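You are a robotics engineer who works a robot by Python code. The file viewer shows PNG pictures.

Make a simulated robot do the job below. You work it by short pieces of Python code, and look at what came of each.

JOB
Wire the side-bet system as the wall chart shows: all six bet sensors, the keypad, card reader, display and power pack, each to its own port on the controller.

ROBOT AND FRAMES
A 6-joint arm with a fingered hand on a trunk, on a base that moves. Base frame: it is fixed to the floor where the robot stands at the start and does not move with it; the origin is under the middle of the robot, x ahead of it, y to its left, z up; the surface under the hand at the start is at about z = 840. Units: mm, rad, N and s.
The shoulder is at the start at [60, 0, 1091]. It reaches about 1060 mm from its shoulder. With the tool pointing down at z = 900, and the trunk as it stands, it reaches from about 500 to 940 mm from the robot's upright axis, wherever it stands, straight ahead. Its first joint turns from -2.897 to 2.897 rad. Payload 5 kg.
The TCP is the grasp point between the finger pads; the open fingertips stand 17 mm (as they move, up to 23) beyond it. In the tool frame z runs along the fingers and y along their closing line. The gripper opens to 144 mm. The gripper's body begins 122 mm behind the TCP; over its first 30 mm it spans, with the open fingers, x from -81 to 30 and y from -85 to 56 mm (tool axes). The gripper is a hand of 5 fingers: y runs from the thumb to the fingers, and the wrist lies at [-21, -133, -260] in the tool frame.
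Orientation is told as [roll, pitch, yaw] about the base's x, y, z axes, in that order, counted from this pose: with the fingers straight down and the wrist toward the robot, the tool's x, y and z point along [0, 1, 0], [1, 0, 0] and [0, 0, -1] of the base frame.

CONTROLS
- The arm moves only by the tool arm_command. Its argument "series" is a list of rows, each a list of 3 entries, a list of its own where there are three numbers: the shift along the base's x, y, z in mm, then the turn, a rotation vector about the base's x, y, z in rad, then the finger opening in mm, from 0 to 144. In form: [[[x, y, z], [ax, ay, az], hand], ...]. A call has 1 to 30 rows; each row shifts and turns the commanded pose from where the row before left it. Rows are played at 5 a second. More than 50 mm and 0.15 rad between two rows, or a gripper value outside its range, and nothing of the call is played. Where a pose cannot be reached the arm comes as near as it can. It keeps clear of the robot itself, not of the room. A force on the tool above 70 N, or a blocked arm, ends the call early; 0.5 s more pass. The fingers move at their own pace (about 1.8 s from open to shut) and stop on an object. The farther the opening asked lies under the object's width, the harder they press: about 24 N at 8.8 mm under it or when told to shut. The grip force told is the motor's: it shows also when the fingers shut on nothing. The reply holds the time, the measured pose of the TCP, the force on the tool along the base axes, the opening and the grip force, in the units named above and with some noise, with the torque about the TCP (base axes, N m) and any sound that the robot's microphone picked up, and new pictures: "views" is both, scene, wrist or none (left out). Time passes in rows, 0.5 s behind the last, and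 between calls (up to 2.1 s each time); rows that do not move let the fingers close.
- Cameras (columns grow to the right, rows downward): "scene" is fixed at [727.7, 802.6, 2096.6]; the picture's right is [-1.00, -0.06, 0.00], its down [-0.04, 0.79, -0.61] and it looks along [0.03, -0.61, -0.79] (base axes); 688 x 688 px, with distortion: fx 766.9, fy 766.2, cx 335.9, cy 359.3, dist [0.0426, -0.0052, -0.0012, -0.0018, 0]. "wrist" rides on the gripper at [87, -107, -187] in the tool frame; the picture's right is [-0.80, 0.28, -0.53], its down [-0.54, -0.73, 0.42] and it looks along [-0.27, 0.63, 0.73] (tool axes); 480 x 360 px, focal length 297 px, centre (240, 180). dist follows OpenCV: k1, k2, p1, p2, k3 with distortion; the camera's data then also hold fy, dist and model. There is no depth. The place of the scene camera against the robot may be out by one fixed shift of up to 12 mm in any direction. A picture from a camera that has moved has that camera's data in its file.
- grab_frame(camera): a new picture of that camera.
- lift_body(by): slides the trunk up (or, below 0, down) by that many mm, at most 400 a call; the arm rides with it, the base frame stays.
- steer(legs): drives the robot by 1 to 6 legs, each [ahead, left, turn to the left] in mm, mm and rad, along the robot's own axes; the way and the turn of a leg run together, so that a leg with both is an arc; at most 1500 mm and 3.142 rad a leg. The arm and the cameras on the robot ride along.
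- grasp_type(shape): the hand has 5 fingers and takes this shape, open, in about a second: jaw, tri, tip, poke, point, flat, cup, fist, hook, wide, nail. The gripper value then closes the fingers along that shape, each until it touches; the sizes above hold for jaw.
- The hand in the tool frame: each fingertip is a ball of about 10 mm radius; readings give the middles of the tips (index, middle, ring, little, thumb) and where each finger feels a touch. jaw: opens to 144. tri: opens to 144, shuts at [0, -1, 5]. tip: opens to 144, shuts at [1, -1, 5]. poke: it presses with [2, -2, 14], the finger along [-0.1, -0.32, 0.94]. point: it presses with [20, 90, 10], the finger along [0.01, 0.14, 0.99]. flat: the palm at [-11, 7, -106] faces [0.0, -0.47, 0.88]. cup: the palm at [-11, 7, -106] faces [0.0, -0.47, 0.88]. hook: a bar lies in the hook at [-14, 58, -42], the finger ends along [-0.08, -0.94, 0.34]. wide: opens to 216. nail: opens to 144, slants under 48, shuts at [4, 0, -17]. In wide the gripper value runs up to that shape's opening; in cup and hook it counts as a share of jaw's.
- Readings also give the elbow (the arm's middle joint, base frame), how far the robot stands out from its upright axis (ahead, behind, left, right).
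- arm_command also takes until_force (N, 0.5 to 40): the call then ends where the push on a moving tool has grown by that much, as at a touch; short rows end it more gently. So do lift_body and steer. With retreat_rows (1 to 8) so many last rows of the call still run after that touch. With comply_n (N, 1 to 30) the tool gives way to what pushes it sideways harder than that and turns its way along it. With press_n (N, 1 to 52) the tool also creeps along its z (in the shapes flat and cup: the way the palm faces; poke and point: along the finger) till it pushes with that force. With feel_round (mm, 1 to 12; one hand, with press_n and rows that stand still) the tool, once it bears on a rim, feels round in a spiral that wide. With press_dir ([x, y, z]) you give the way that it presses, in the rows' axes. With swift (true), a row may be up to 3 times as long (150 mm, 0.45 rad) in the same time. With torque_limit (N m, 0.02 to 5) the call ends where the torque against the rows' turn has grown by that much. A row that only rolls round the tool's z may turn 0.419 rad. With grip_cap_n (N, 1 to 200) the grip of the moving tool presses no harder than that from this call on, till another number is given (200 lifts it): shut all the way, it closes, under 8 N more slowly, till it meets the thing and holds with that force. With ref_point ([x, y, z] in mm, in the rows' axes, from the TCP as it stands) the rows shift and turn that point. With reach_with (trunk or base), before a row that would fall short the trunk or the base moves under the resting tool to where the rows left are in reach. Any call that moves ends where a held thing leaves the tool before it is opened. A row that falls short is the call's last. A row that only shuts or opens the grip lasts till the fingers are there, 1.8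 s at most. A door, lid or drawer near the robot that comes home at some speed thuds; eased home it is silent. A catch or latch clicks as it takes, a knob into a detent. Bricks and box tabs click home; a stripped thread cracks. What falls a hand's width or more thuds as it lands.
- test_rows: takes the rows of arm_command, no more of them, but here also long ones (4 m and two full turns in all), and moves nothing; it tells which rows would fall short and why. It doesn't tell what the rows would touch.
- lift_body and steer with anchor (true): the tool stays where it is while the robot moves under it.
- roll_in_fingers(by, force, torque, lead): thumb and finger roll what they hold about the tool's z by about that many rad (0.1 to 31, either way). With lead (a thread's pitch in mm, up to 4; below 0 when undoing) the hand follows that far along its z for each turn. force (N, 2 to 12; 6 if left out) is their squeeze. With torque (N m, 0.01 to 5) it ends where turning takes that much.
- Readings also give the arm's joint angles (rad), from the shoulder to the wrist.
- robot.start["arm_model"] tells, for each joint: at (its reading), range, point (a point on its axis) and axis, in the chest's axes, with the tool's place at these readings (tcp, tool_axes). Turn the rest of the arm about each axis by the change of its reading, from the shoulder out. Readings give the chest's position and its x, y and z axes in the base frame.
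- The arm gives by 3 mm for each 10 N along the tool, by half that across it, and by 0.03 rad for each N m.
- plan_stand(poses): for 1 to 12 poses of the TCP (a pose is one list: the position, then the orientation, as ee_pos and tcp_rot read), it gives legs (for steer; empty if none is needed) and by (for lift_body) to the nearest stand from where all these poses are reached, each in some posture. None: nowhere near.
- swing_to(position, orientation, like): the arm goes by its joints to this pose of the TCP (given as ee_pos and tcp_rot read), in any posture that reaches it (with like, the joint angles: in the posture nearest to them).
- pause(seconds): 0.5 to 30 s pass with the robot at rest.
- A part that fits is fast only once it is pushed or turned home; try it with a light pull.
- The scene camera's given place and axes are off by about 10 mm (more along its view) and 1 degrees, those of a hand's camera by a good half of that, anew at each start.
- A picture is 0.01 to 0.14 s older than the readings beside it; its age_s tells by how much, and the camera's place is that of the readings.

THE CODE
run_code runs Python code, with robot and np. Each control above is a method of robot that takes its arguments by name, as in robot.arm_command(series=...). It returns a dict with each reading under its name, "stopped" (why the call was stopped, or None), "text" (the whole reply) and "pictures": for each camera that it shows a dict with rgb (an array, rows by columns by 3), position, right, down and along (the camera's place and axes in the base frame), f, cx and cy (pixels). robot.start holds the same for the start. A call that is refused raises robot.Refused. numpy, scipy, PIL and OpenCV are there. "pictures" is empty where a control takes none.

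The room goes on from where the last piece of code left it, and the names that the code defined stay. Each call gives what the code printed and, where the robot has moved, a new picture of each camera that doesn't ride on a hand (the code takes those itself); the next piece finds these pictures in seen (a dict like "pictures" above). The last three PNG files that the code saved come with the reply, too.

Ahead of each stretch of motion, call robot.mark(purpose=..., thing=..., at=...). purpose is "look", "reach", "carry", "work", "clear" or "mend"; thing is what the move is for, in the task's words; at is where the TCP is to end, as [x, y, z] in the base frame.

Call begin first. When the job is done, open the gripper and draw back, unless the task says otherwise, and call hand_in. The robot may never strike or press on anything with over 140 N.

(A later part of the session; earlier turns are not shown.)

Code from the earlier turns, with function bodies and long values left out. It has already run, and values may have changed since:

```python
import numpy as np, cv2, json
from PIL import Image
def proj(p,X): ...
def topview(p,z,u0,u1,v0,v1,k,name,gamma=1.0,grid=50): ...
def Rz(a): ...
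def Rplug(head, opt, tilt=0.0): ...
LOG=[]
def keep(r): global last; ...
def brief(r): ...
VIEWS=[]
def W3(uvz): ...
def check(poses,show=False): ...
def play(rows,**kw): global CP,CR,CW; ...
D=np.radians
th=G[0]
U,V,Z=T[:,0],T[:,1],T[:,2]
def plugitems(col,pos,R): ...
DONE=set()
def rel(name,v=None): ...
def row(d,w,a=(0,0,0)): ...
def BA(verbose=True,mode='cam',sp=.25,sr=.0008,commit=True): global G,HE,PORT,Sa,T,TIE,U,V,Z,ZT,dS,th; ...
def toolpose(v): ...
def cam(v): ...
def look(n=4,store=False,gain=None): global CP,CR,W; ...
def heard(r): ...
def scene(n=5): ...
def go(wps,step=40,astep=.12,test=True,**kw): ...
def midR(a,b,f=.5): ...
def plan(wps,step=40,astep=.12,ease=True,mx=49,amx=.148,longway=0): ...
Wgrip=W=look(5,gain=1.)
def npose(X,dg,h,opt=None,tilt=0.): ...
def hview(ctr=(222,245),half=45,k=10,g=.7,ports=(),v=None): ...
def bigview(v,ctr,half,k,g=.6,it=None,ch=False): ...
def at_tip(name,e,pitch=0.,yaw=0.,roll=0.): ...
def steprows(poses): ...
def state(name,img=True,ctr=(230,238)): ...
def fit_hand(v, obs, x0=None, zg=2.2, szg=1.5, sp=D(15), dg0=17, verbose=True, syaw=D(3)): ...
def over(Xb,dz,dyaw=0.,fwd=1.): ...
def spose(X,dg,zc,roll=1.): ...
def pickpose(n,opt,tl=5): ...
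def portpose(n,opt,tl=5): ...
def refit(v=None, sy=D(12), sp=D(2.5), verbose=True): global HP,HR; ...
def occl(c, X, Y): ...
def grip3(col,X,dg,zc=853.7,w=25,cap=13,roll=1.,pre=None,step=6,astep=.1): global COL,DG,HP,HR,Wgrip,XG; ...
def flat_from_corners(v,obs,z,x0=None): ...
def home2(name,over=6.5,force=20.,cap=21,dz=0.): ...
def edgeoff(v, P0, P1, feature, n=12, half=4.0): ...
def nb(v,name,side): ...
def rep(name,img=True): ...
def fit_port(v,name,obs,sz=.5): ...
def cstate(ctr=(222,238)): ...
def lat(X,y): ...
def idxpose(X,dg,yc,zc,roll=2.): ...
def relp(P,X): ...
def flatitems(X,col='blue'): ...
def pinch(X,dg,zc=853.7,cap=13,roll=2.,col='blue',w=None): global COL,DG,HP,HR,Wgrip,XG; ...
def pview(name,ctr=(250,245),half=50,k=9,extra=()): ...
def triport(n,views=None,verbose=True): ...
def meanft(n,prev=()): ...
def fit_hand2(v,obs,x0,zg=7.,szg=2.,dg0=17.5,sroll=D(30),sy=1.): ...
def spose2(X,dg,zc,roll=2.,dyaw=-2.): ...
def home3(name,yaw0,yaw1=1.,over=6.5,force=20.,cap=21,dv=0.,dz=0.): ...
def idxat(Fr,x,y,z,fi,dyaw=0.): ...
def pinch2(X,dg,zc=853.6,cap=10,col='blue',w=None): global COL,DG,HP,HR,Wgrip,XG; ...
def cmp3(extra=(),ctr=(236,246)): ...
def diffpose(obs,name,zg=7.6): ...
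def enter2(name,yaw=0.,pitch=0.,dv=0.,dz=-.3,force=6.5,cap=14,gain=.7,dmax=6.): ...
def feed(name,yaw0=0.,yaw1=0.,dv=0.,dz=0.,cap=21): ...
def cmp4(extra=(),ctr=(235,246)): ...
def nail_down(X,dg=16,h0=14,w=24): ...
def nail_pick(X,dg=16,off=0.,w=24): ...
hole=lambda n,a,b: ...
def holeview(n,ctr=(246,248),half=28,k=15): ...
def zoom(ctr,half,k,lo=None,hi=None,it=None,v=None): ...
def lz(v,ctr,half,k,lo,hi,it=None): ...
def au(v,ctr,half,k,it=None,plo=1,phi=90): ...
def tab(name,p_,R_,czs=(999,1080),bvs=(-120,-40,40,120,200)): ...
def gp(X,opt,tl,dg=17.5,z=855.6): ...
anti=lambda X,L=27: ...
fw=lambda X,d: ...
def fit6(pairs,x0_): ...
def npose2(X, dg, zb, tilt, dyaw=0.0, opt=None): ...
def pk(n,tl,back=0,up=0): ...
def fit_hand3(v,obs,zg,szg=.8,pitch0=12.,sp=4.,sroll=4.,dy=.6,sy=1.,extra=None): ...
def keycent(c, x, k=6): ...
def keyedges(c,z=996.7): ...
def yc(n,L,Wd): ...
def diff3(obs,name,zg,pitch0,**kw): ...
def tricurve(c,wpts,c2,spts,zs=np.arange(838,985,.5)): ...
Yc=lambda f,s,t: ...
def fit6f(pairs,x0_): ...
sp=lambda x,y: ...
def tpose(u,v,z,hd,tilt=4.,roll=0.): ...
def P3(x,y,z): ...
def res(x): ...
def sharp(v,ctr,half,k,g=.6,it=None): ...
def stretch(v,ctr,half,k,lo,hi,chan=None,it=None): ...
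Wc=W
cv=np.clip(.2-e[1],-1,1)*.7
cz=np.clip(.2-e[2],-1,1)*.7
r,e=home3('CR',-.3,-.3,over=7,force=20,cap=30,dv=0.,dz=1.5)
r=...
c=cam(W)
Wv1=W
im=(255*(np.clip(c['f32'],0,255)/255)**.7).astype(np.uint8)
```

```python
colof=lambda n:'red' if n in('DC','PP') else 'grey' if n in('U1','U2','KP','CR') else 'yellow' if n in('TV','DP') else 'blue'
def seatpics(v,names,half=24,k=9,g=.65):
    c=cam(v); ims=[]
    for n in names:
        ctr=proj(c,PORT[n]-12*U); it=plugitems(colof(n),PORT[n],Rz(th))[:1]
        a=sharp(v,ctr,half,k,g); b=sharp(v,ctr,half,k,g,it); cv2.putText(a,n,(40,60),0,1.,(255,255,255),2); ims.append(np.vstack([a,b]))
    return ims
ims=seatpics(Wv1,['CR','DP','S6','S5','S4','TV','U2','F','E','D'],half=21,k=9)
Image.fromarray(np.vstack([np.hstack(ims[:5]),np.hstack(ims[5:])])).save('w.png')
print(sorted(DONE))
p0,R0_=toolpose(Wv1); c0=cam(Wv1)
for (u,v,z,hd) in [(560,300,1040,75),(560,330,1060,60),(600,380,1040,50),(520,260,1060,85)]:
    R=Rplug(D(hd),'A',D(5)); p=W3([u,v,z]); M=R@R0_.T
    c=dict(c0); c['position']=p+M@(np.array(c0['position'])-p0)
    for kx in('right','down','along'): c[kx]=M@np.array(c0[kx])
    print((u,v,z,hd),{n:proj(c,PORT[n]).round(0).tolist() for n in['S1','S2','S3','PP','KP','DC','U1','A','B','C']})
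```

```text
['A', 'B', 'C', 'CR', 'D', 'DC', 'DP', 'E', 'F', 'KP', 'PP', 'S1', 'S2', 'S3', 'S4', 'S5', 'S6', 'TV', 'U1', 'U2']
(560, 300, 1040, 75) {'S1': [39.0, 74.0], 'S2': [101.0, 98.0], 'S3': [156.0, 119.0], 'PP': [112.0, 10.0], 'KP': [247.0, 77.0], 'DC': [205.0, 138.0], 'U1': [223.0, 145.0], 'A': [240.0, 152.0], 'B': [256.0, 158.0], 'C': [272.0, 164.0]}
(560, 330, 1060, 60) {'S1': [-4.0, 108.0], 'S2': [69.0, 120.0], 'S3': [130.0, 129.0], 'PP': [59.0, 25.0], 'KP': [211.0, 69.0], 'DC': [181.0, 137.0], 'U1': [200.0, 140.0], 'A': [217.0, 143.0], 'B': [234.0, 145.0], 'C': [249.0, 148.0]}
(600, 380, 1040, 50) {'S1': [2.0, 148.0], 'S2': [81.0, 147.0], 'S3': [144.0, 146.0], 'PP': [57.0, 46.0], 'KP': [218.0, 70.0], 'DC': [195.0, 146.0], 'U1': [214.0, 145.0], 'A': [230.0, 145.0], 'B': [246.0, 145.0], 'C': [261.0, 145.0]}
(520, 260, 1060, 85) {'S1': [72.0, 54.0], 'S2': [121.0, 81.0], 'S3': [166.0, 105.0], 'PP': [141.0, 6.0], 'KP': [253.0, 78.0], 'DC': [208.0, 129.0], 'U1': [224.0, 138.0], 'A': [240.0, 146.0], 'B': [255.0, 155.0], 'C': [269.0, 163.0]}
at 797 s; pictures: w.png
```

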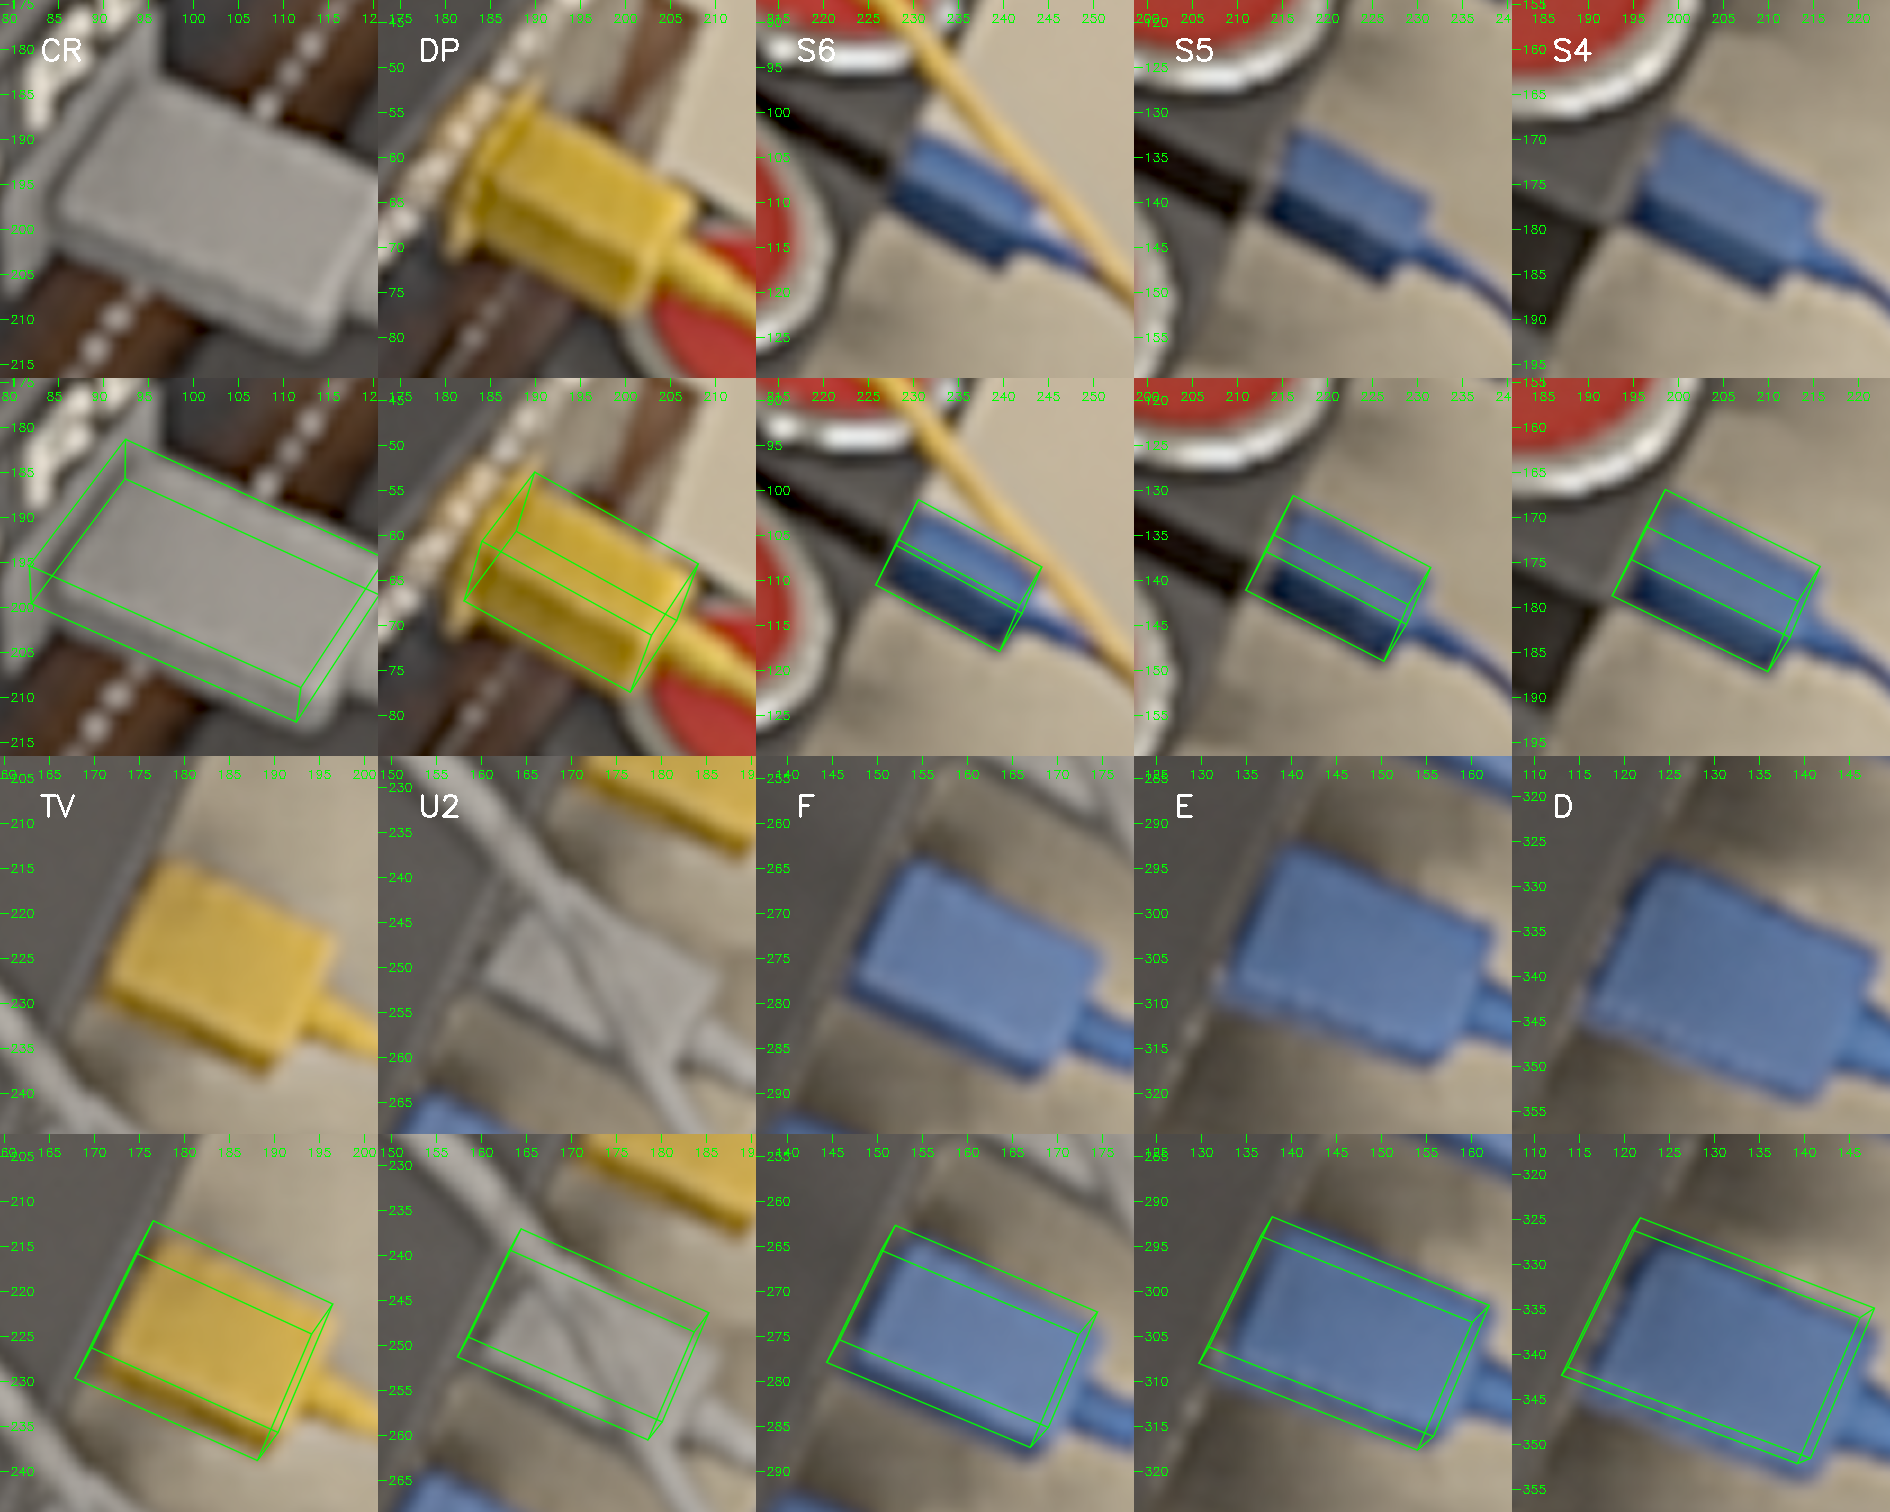

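```python
R=Rplug(D(72),'A',D(5)); p=W3([555,285,1050]); look(2,gain=1.)
wps=[(W3([650,160,1045]),midR(CR,R,.5),100),(p,R,144)]
rows,poses=plan(wps,42,.125); print(len(rows),check(poses))
robot.mark(purpose='clear',thing='side-bet system, all wired',at=p.tolist())
r=go(wps,step=42,astep=.125)
look(12,store=True); c=cam(W); Wv2=W
im=(255*(np.clip(c['f32'],0,255)/255)**.75).astype(np.uint8)
Image.fromarray(cv2.resize(im,None,fx=4,fy=4,interpolation=cv2.INTER_CUBIC)).save('w.png')
ims=seatpics(Wv2,['S1','S2','S3','PP','KP','DC','U1','A','B','C'],half=21,k=9)
Image.fromarray(np.vstack([np.hstack(ims[:5]),np.hstack(ims[5:])])).save('w2.png')
SC=scene(12); topview(SC,860,440,980,-400,680,1.8,'top.png');
```

```text
12 (np.float64(3.2224266502558156e-05), np.float64(0.09466081409989657), array([-0.476, -0.359,  0.   ,  2.114, -0.786,  1.068,  0.744]))
t 799.7 uvz [ 554.6  284.6 1051.2] rot [0.084, -0.001, -0.667] F(uvz) [ 0.2 -0.   0.2] w 139.0 g 0.0 stop None
at 800 s; pictures: scene, w.png, w2.png, top.png
```

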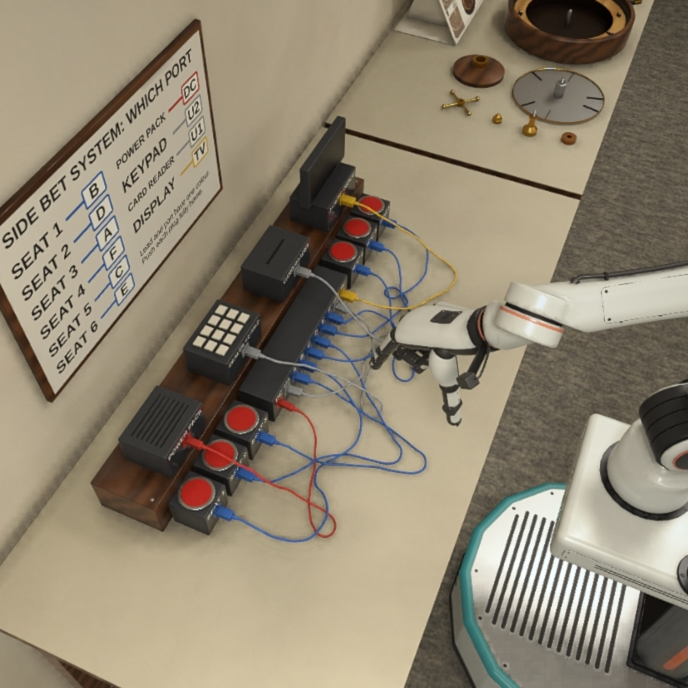

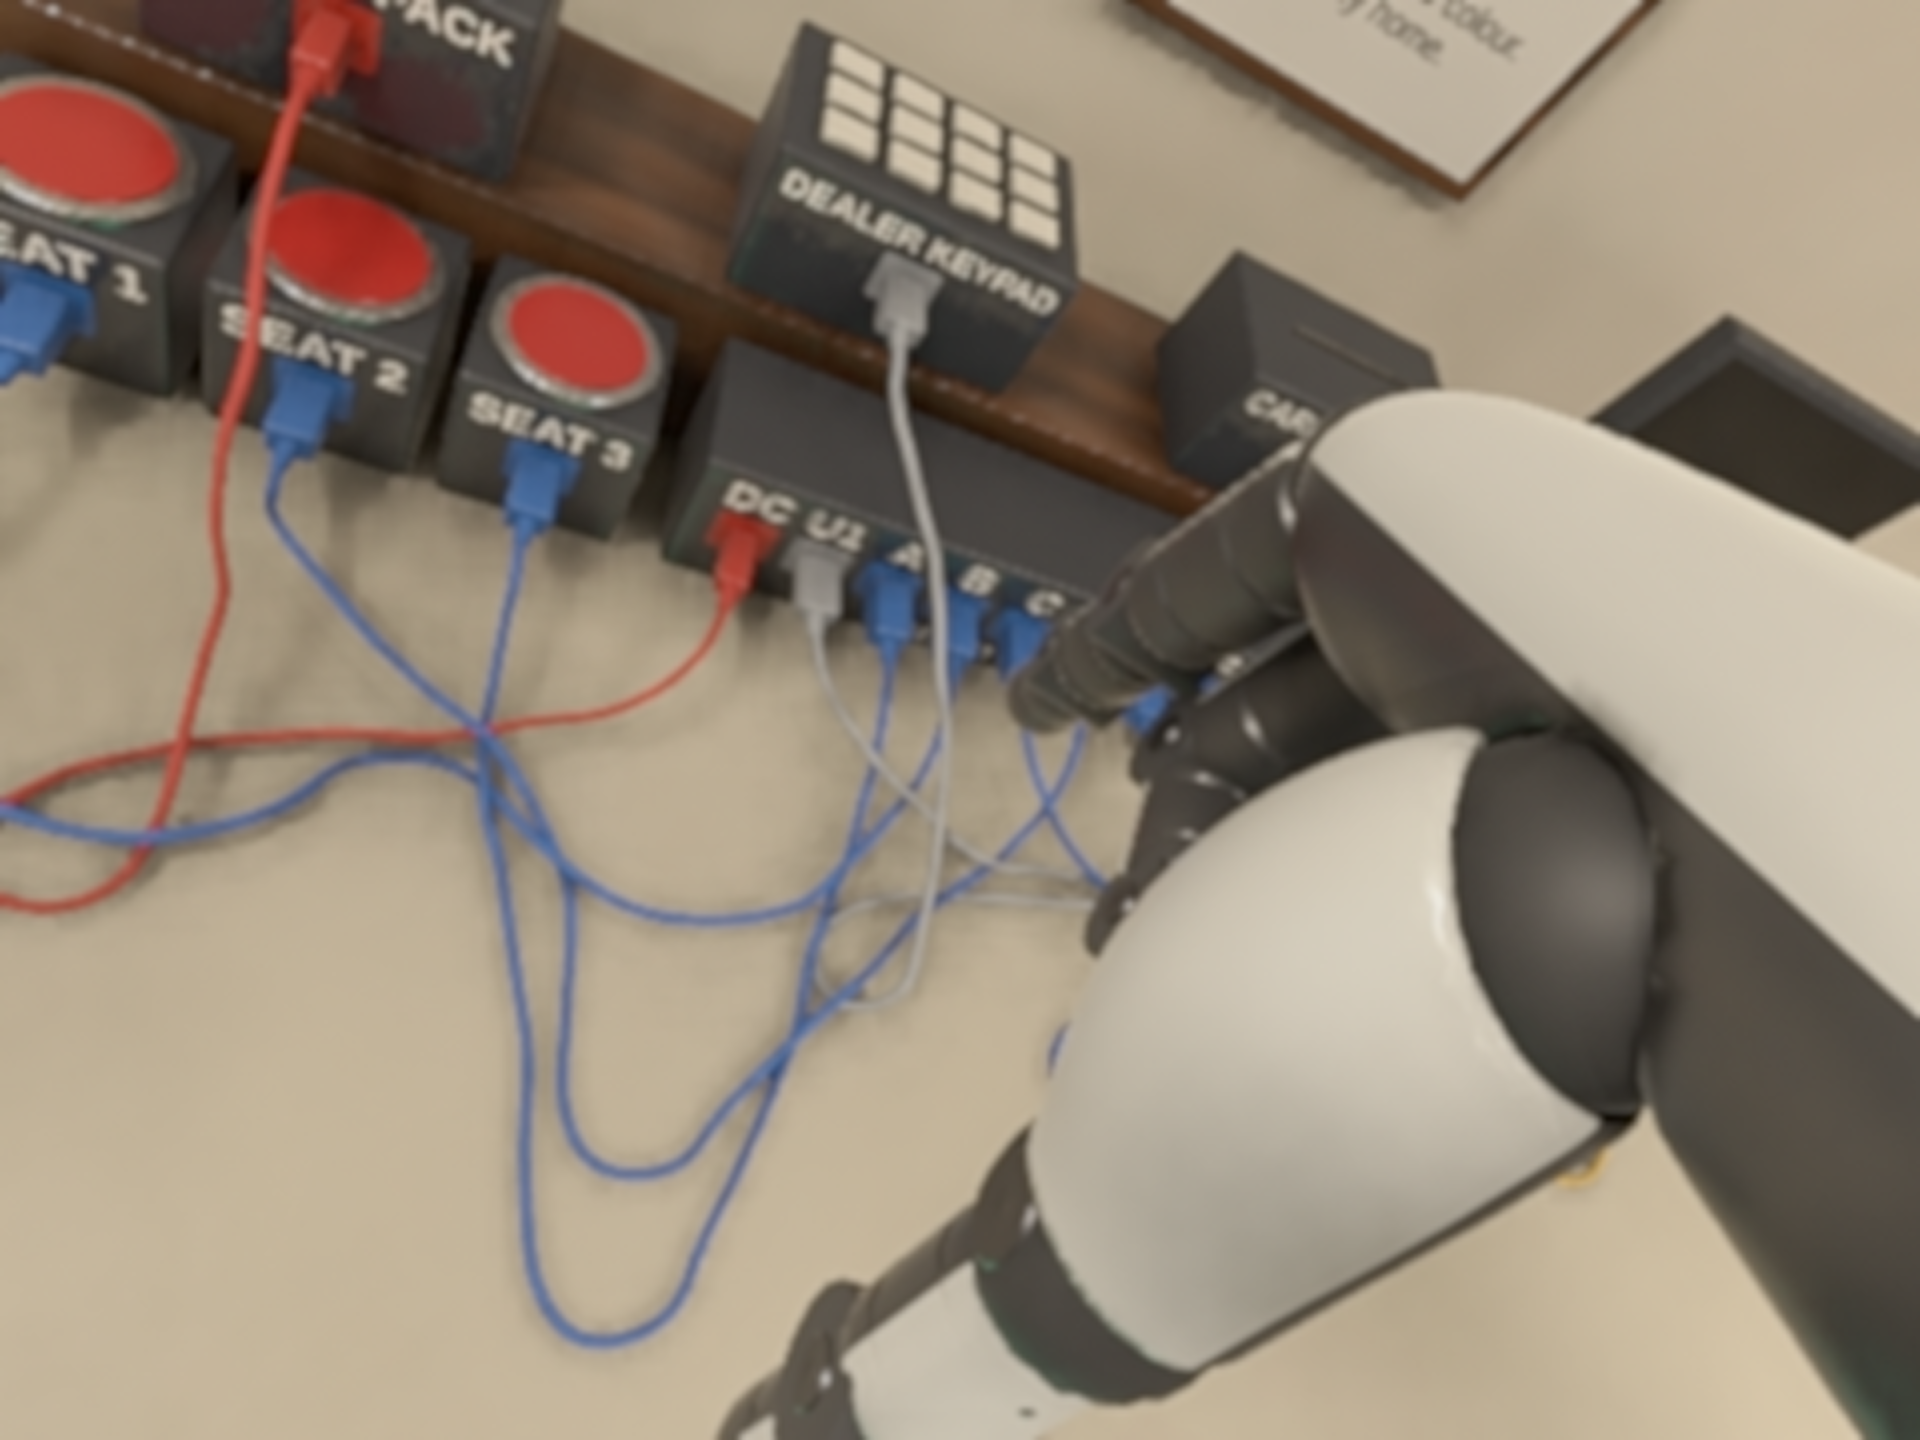

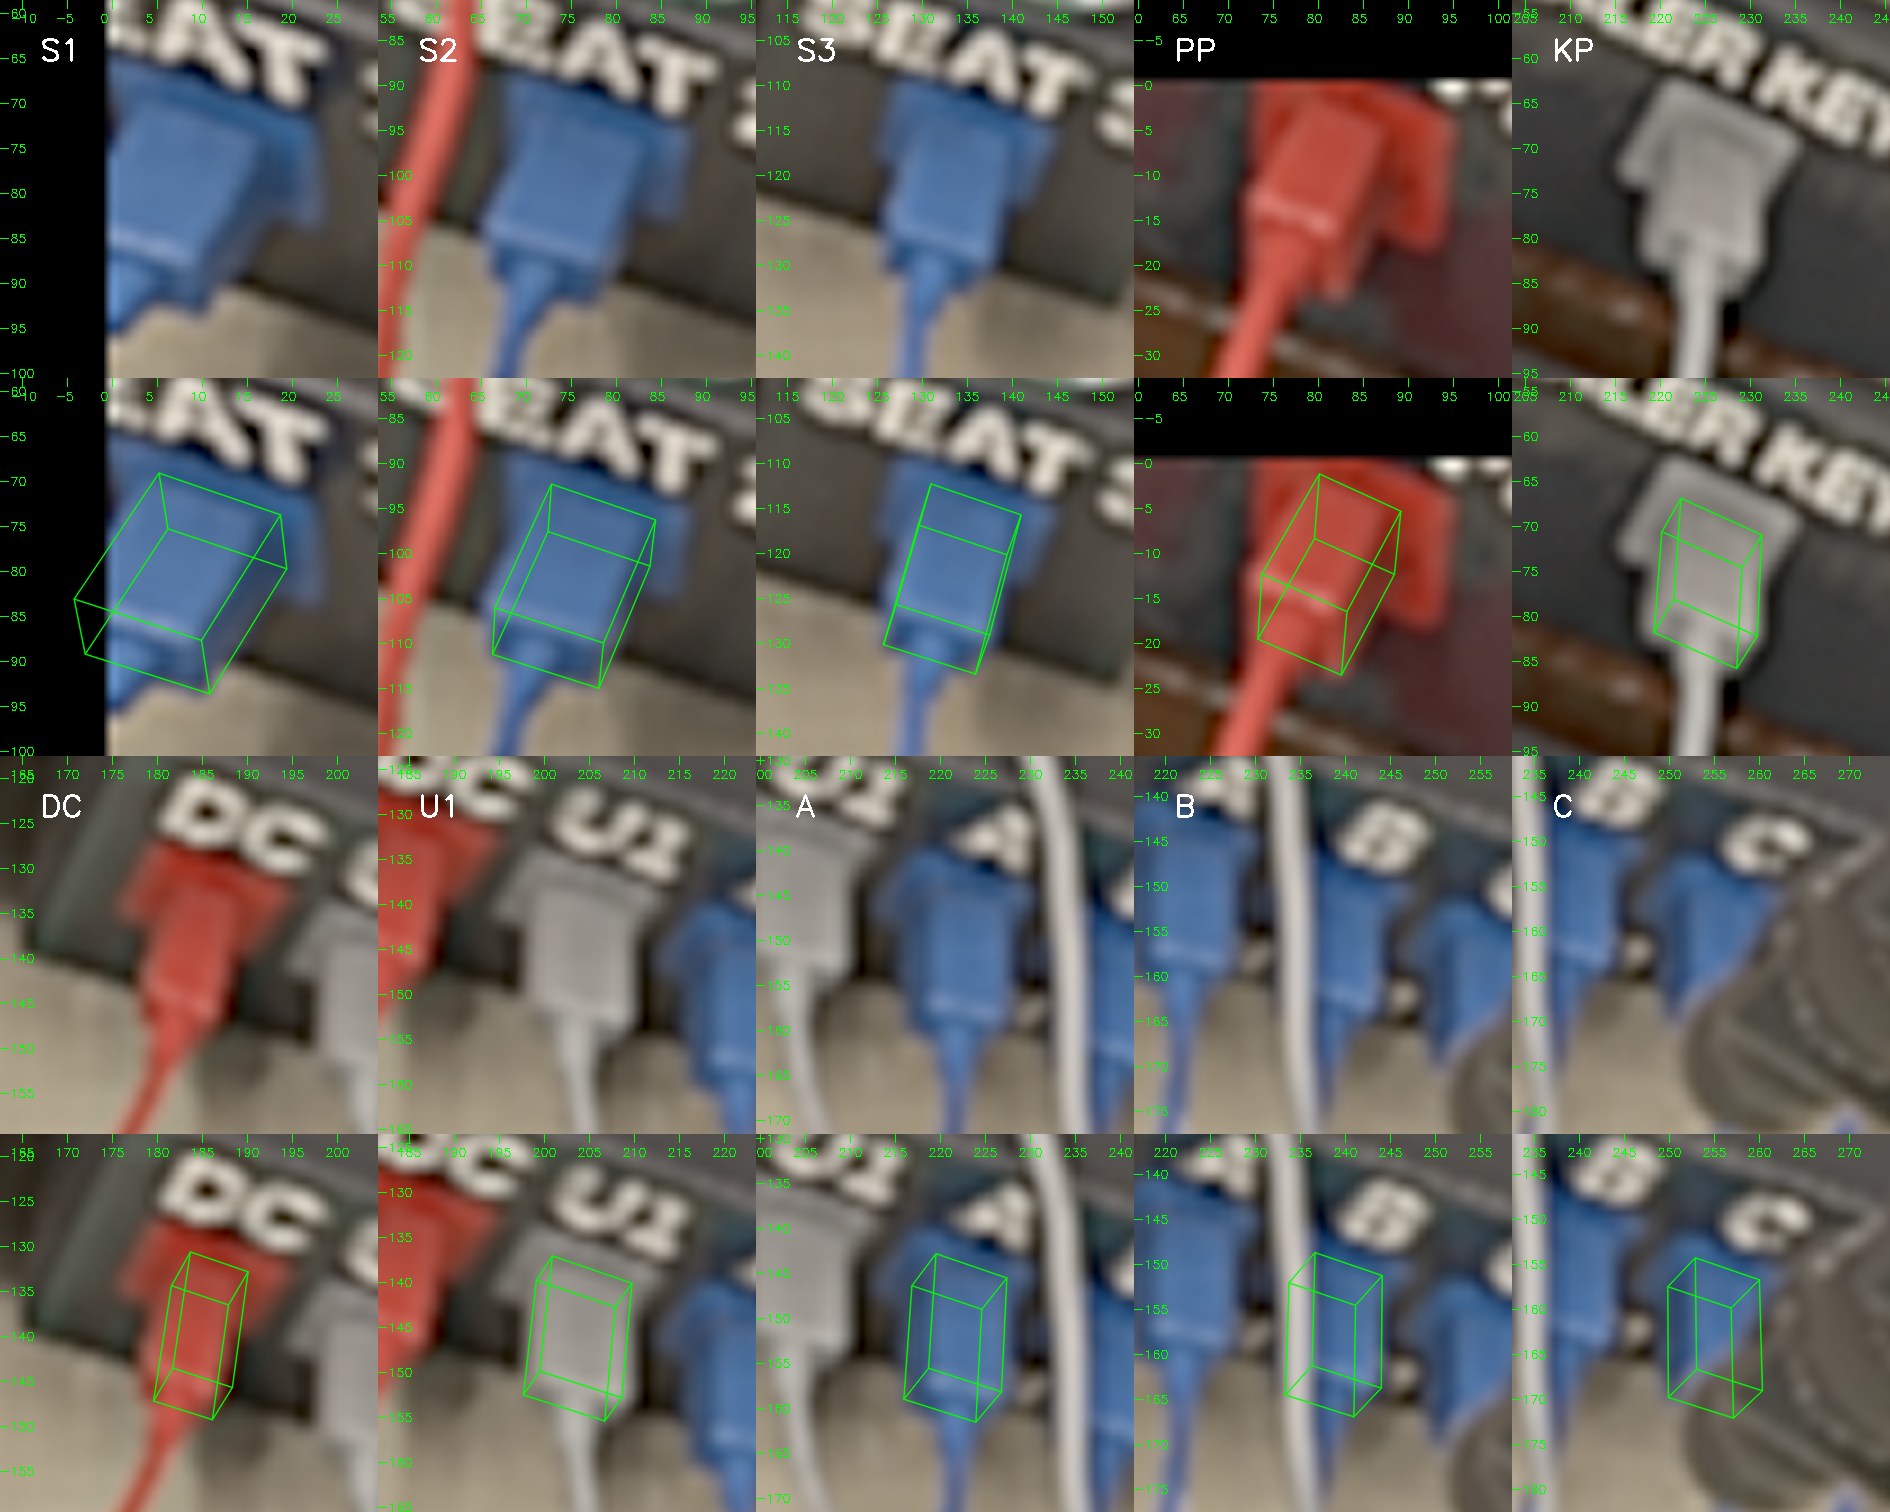

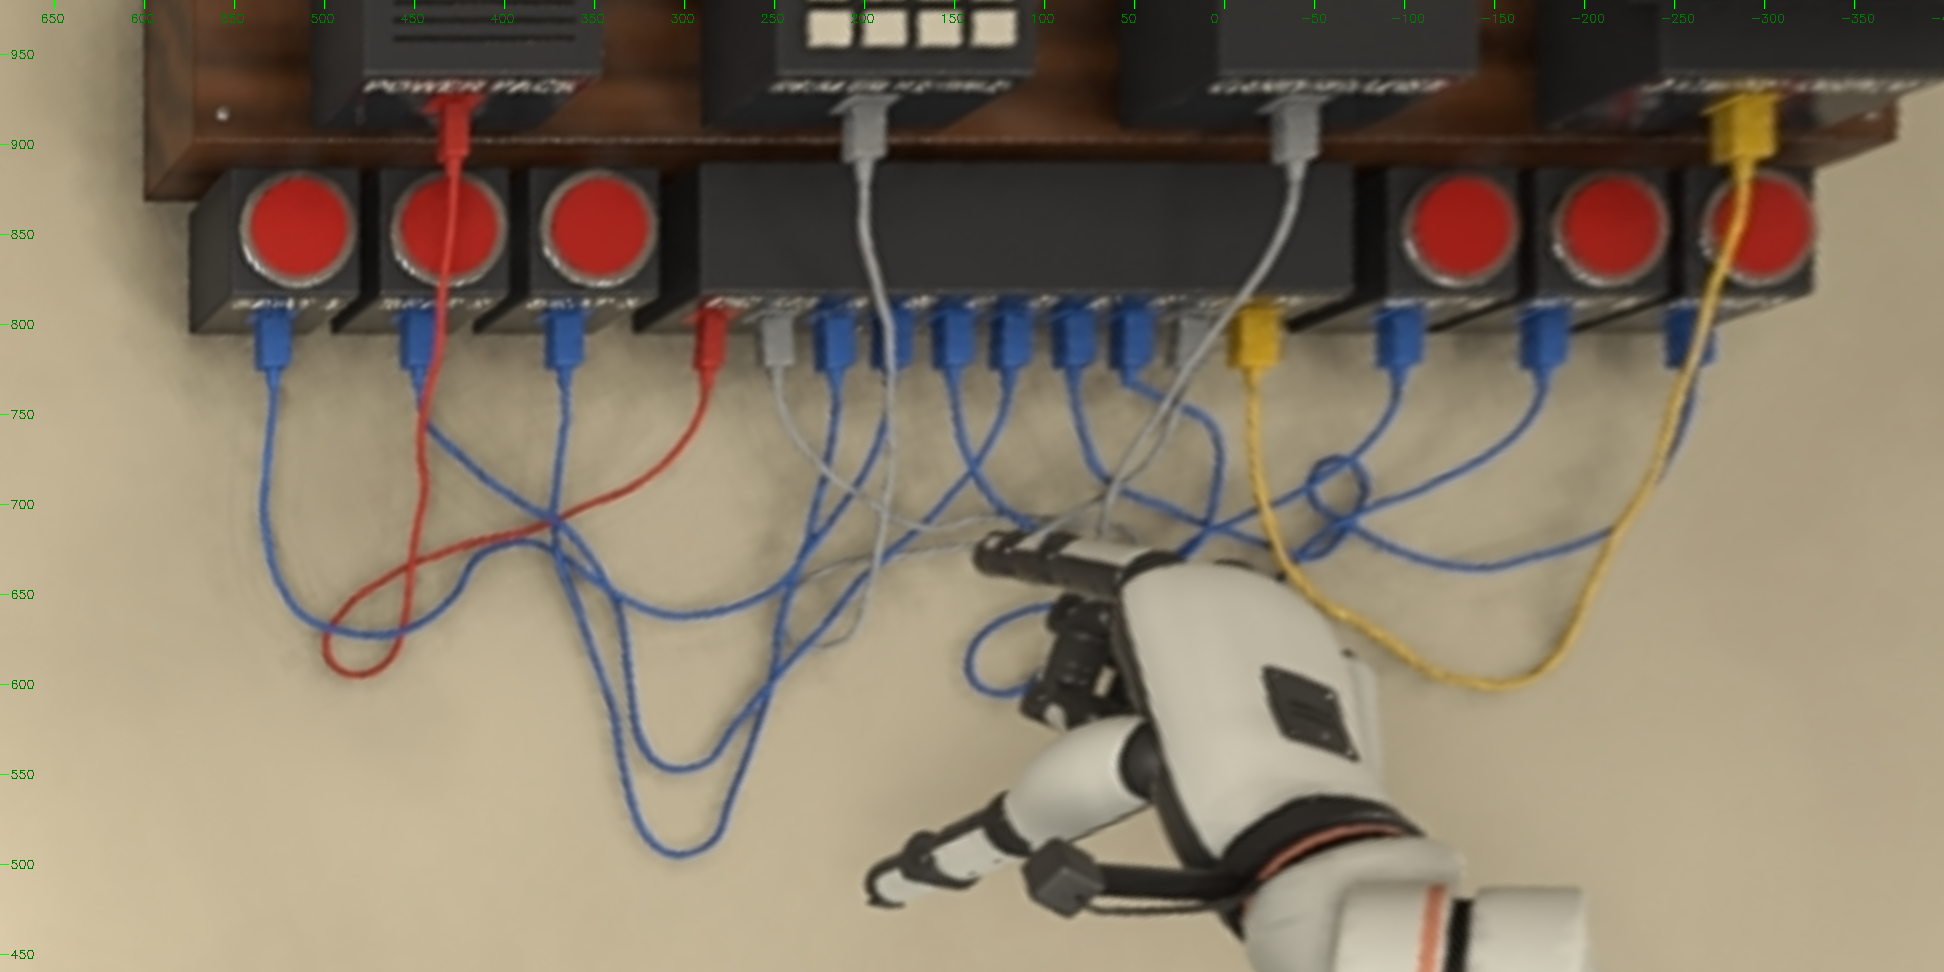

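```python
f=SC['f32']; src=np.float32([[-60,255],[199,22],[222,190],[50,400]]); dst=np.float32([[0,0],[1000,0],[1000,760],[0,760]])
ch=cv2.warpPerspective(f,cv2.getPerspectiveTransform(src,dst),(1000,760),flags=cv2.INTER_CUBIC)
Image.fromarray(np.clip(ch,0,255).astype(np.uint8)).save('chart.png')
s0=robot.start['pictures']['scene']['rgb']
Image.fromarray(cv2.resize(np.hstack([s0,np.clip(f,0,255).astype(np.uint8)]),None,fx=1.4,fy=1.4,interpolation=cv2.INTER_CUBIC)).save('cmp.png')
v0=[v for v in VIEWS if 4<v['read']['time']<8][0]
Image.fromarray(cv2.resize(np.clip(v0['f32'],0,255).astype(np.uint8),None,fx=3,fy=3,interpolation=cv2.INTER_CUBIC)).save('lab.png')
print('max force read',max(np.linalg.norm(l['wrist_force']) for l in LOG if 'wrist_force' in l), set(h for l in LOG for h in heard(l)))
```

```text
max force read 19.51742810925661 {'heard: snap'}
at 800 s; pictures: chart.png, cmp.png, lab.png
```

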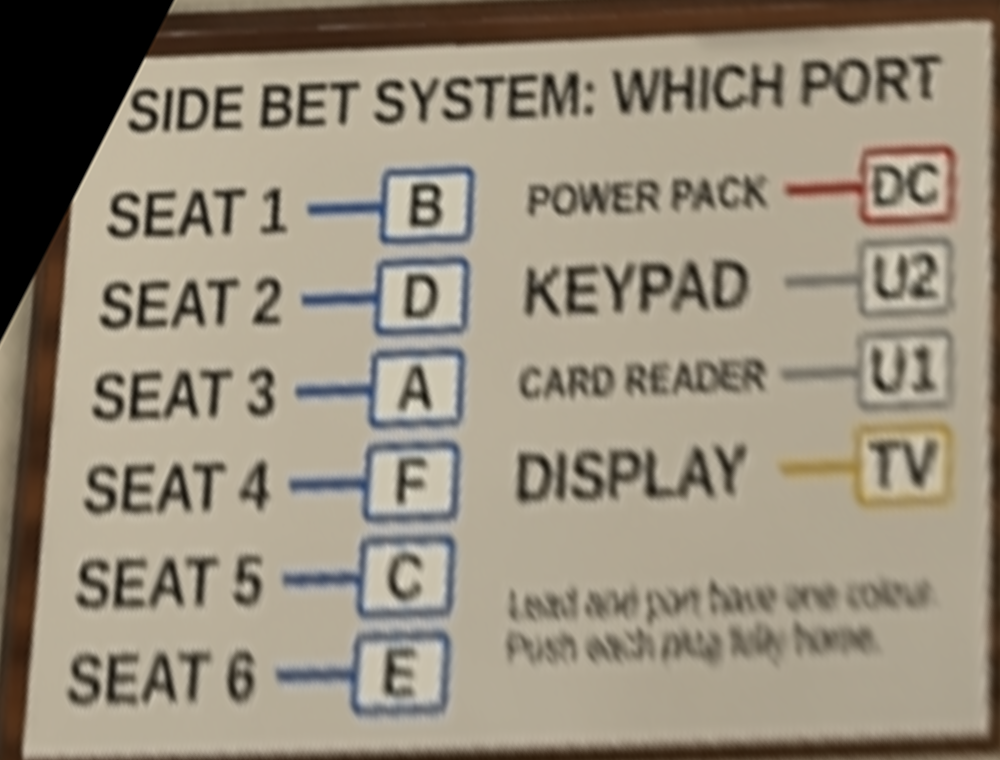

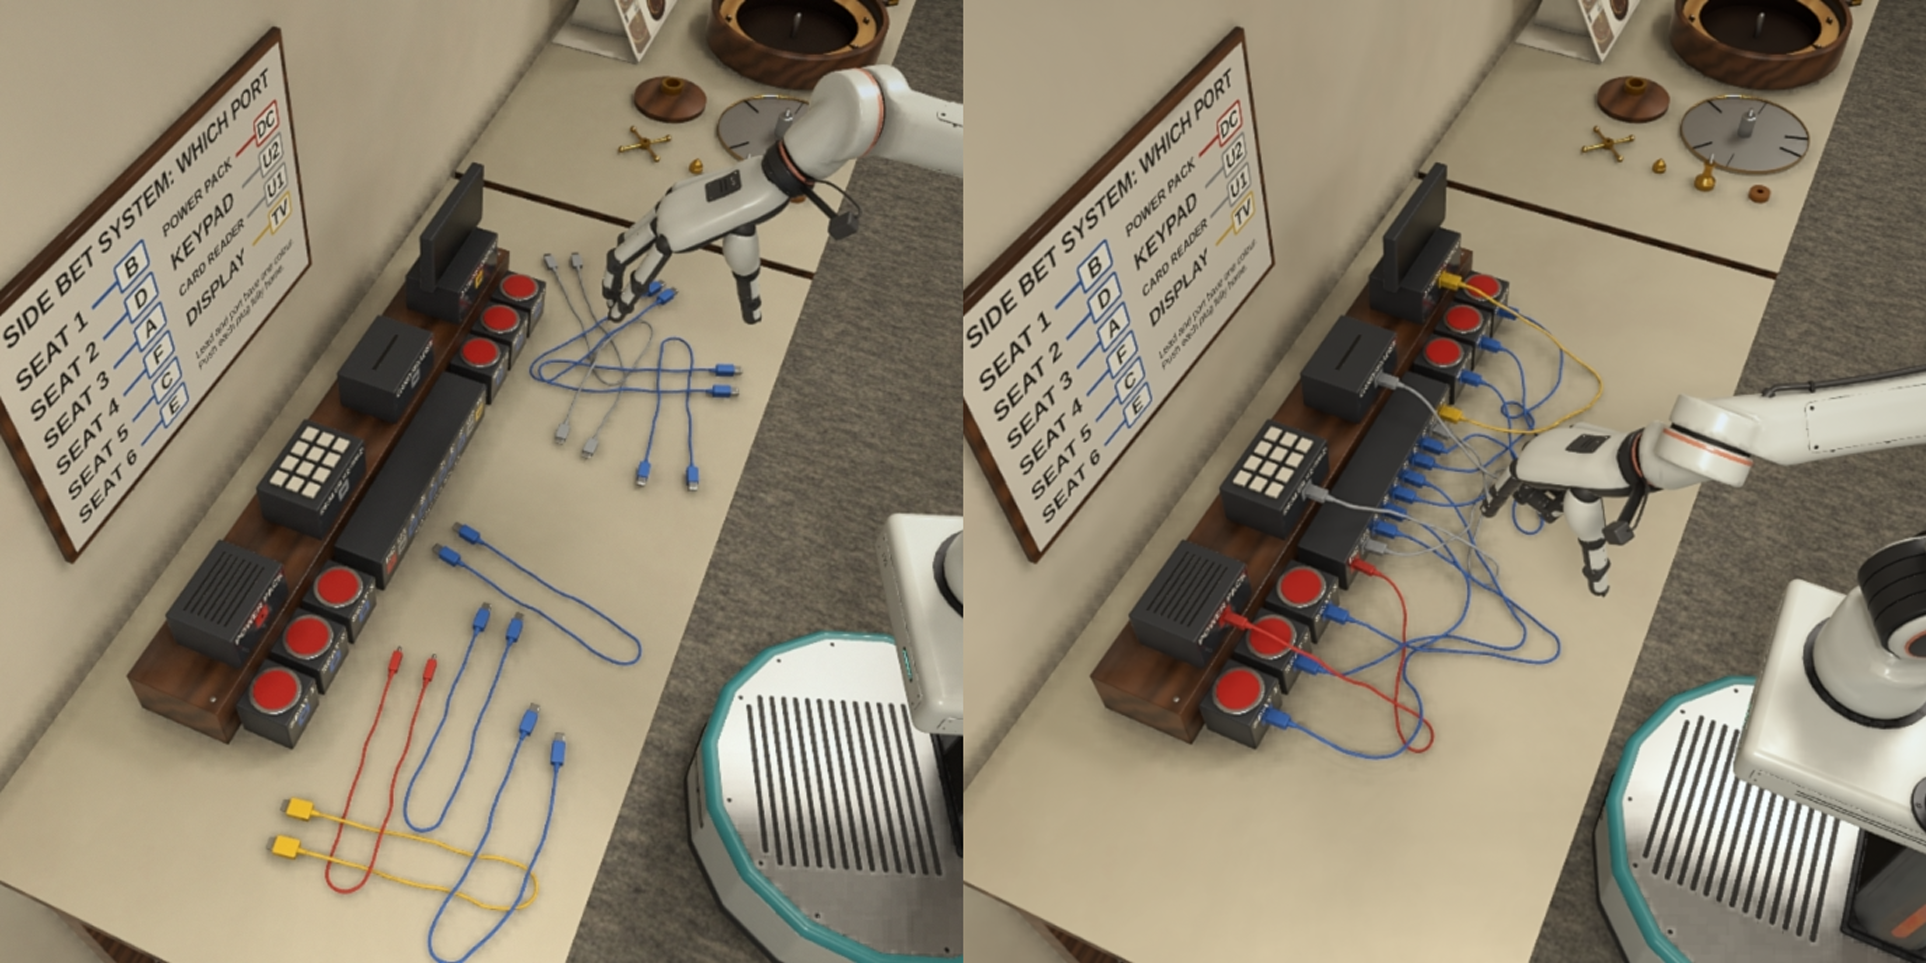

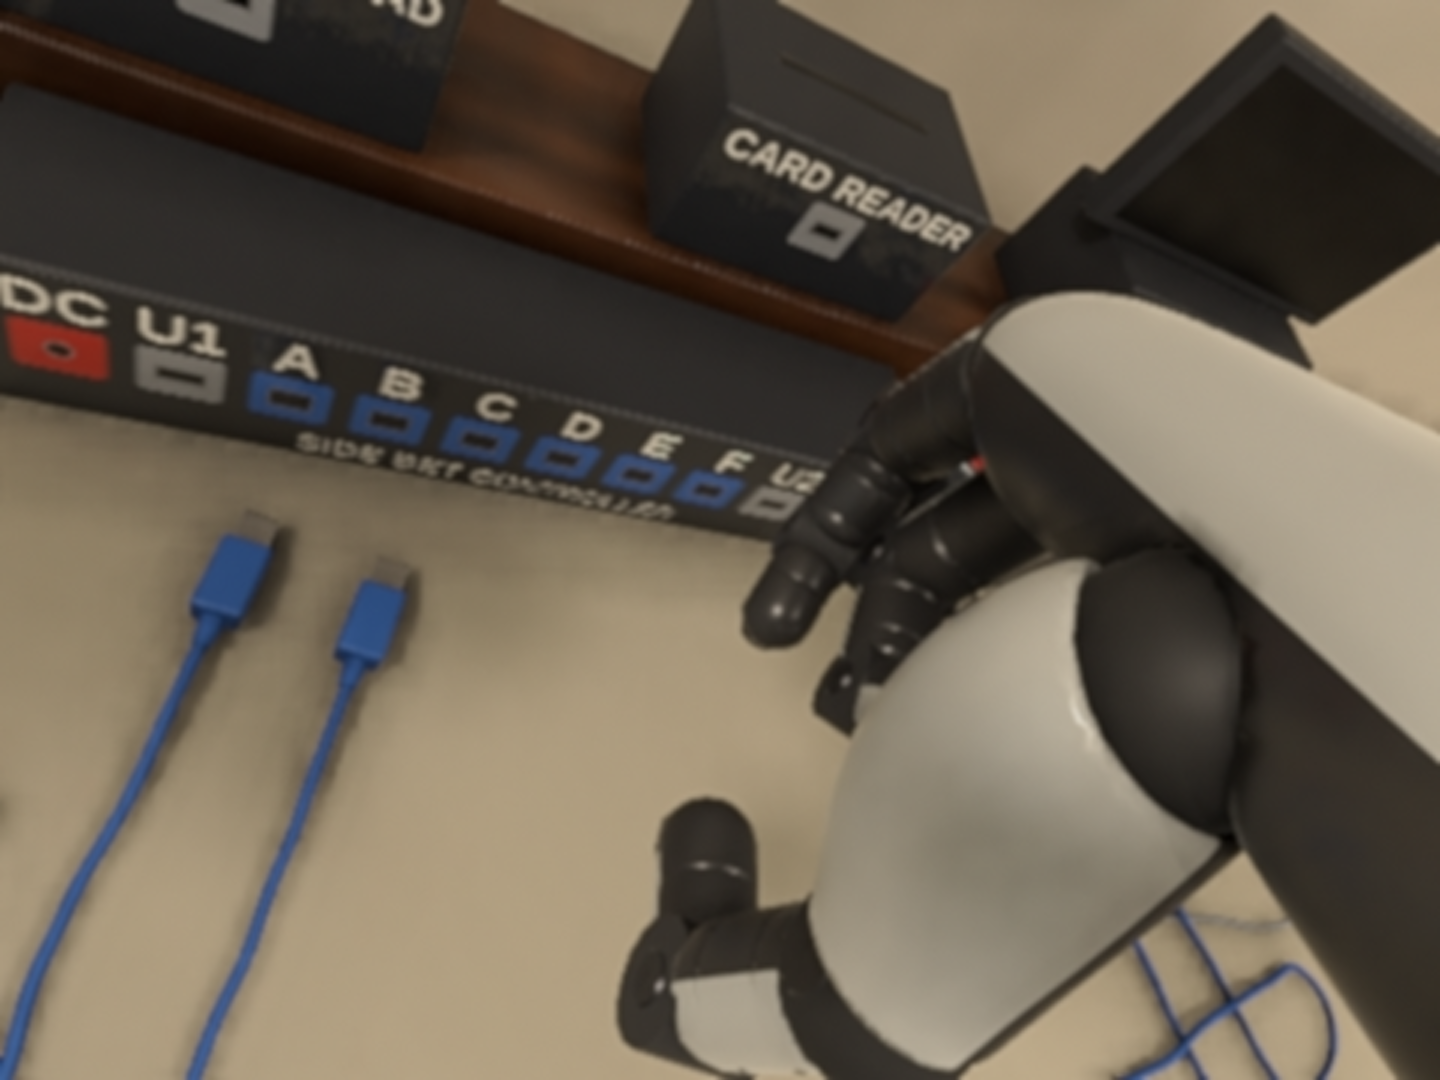

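Request:
hand_in()

```text
Handed in.
```

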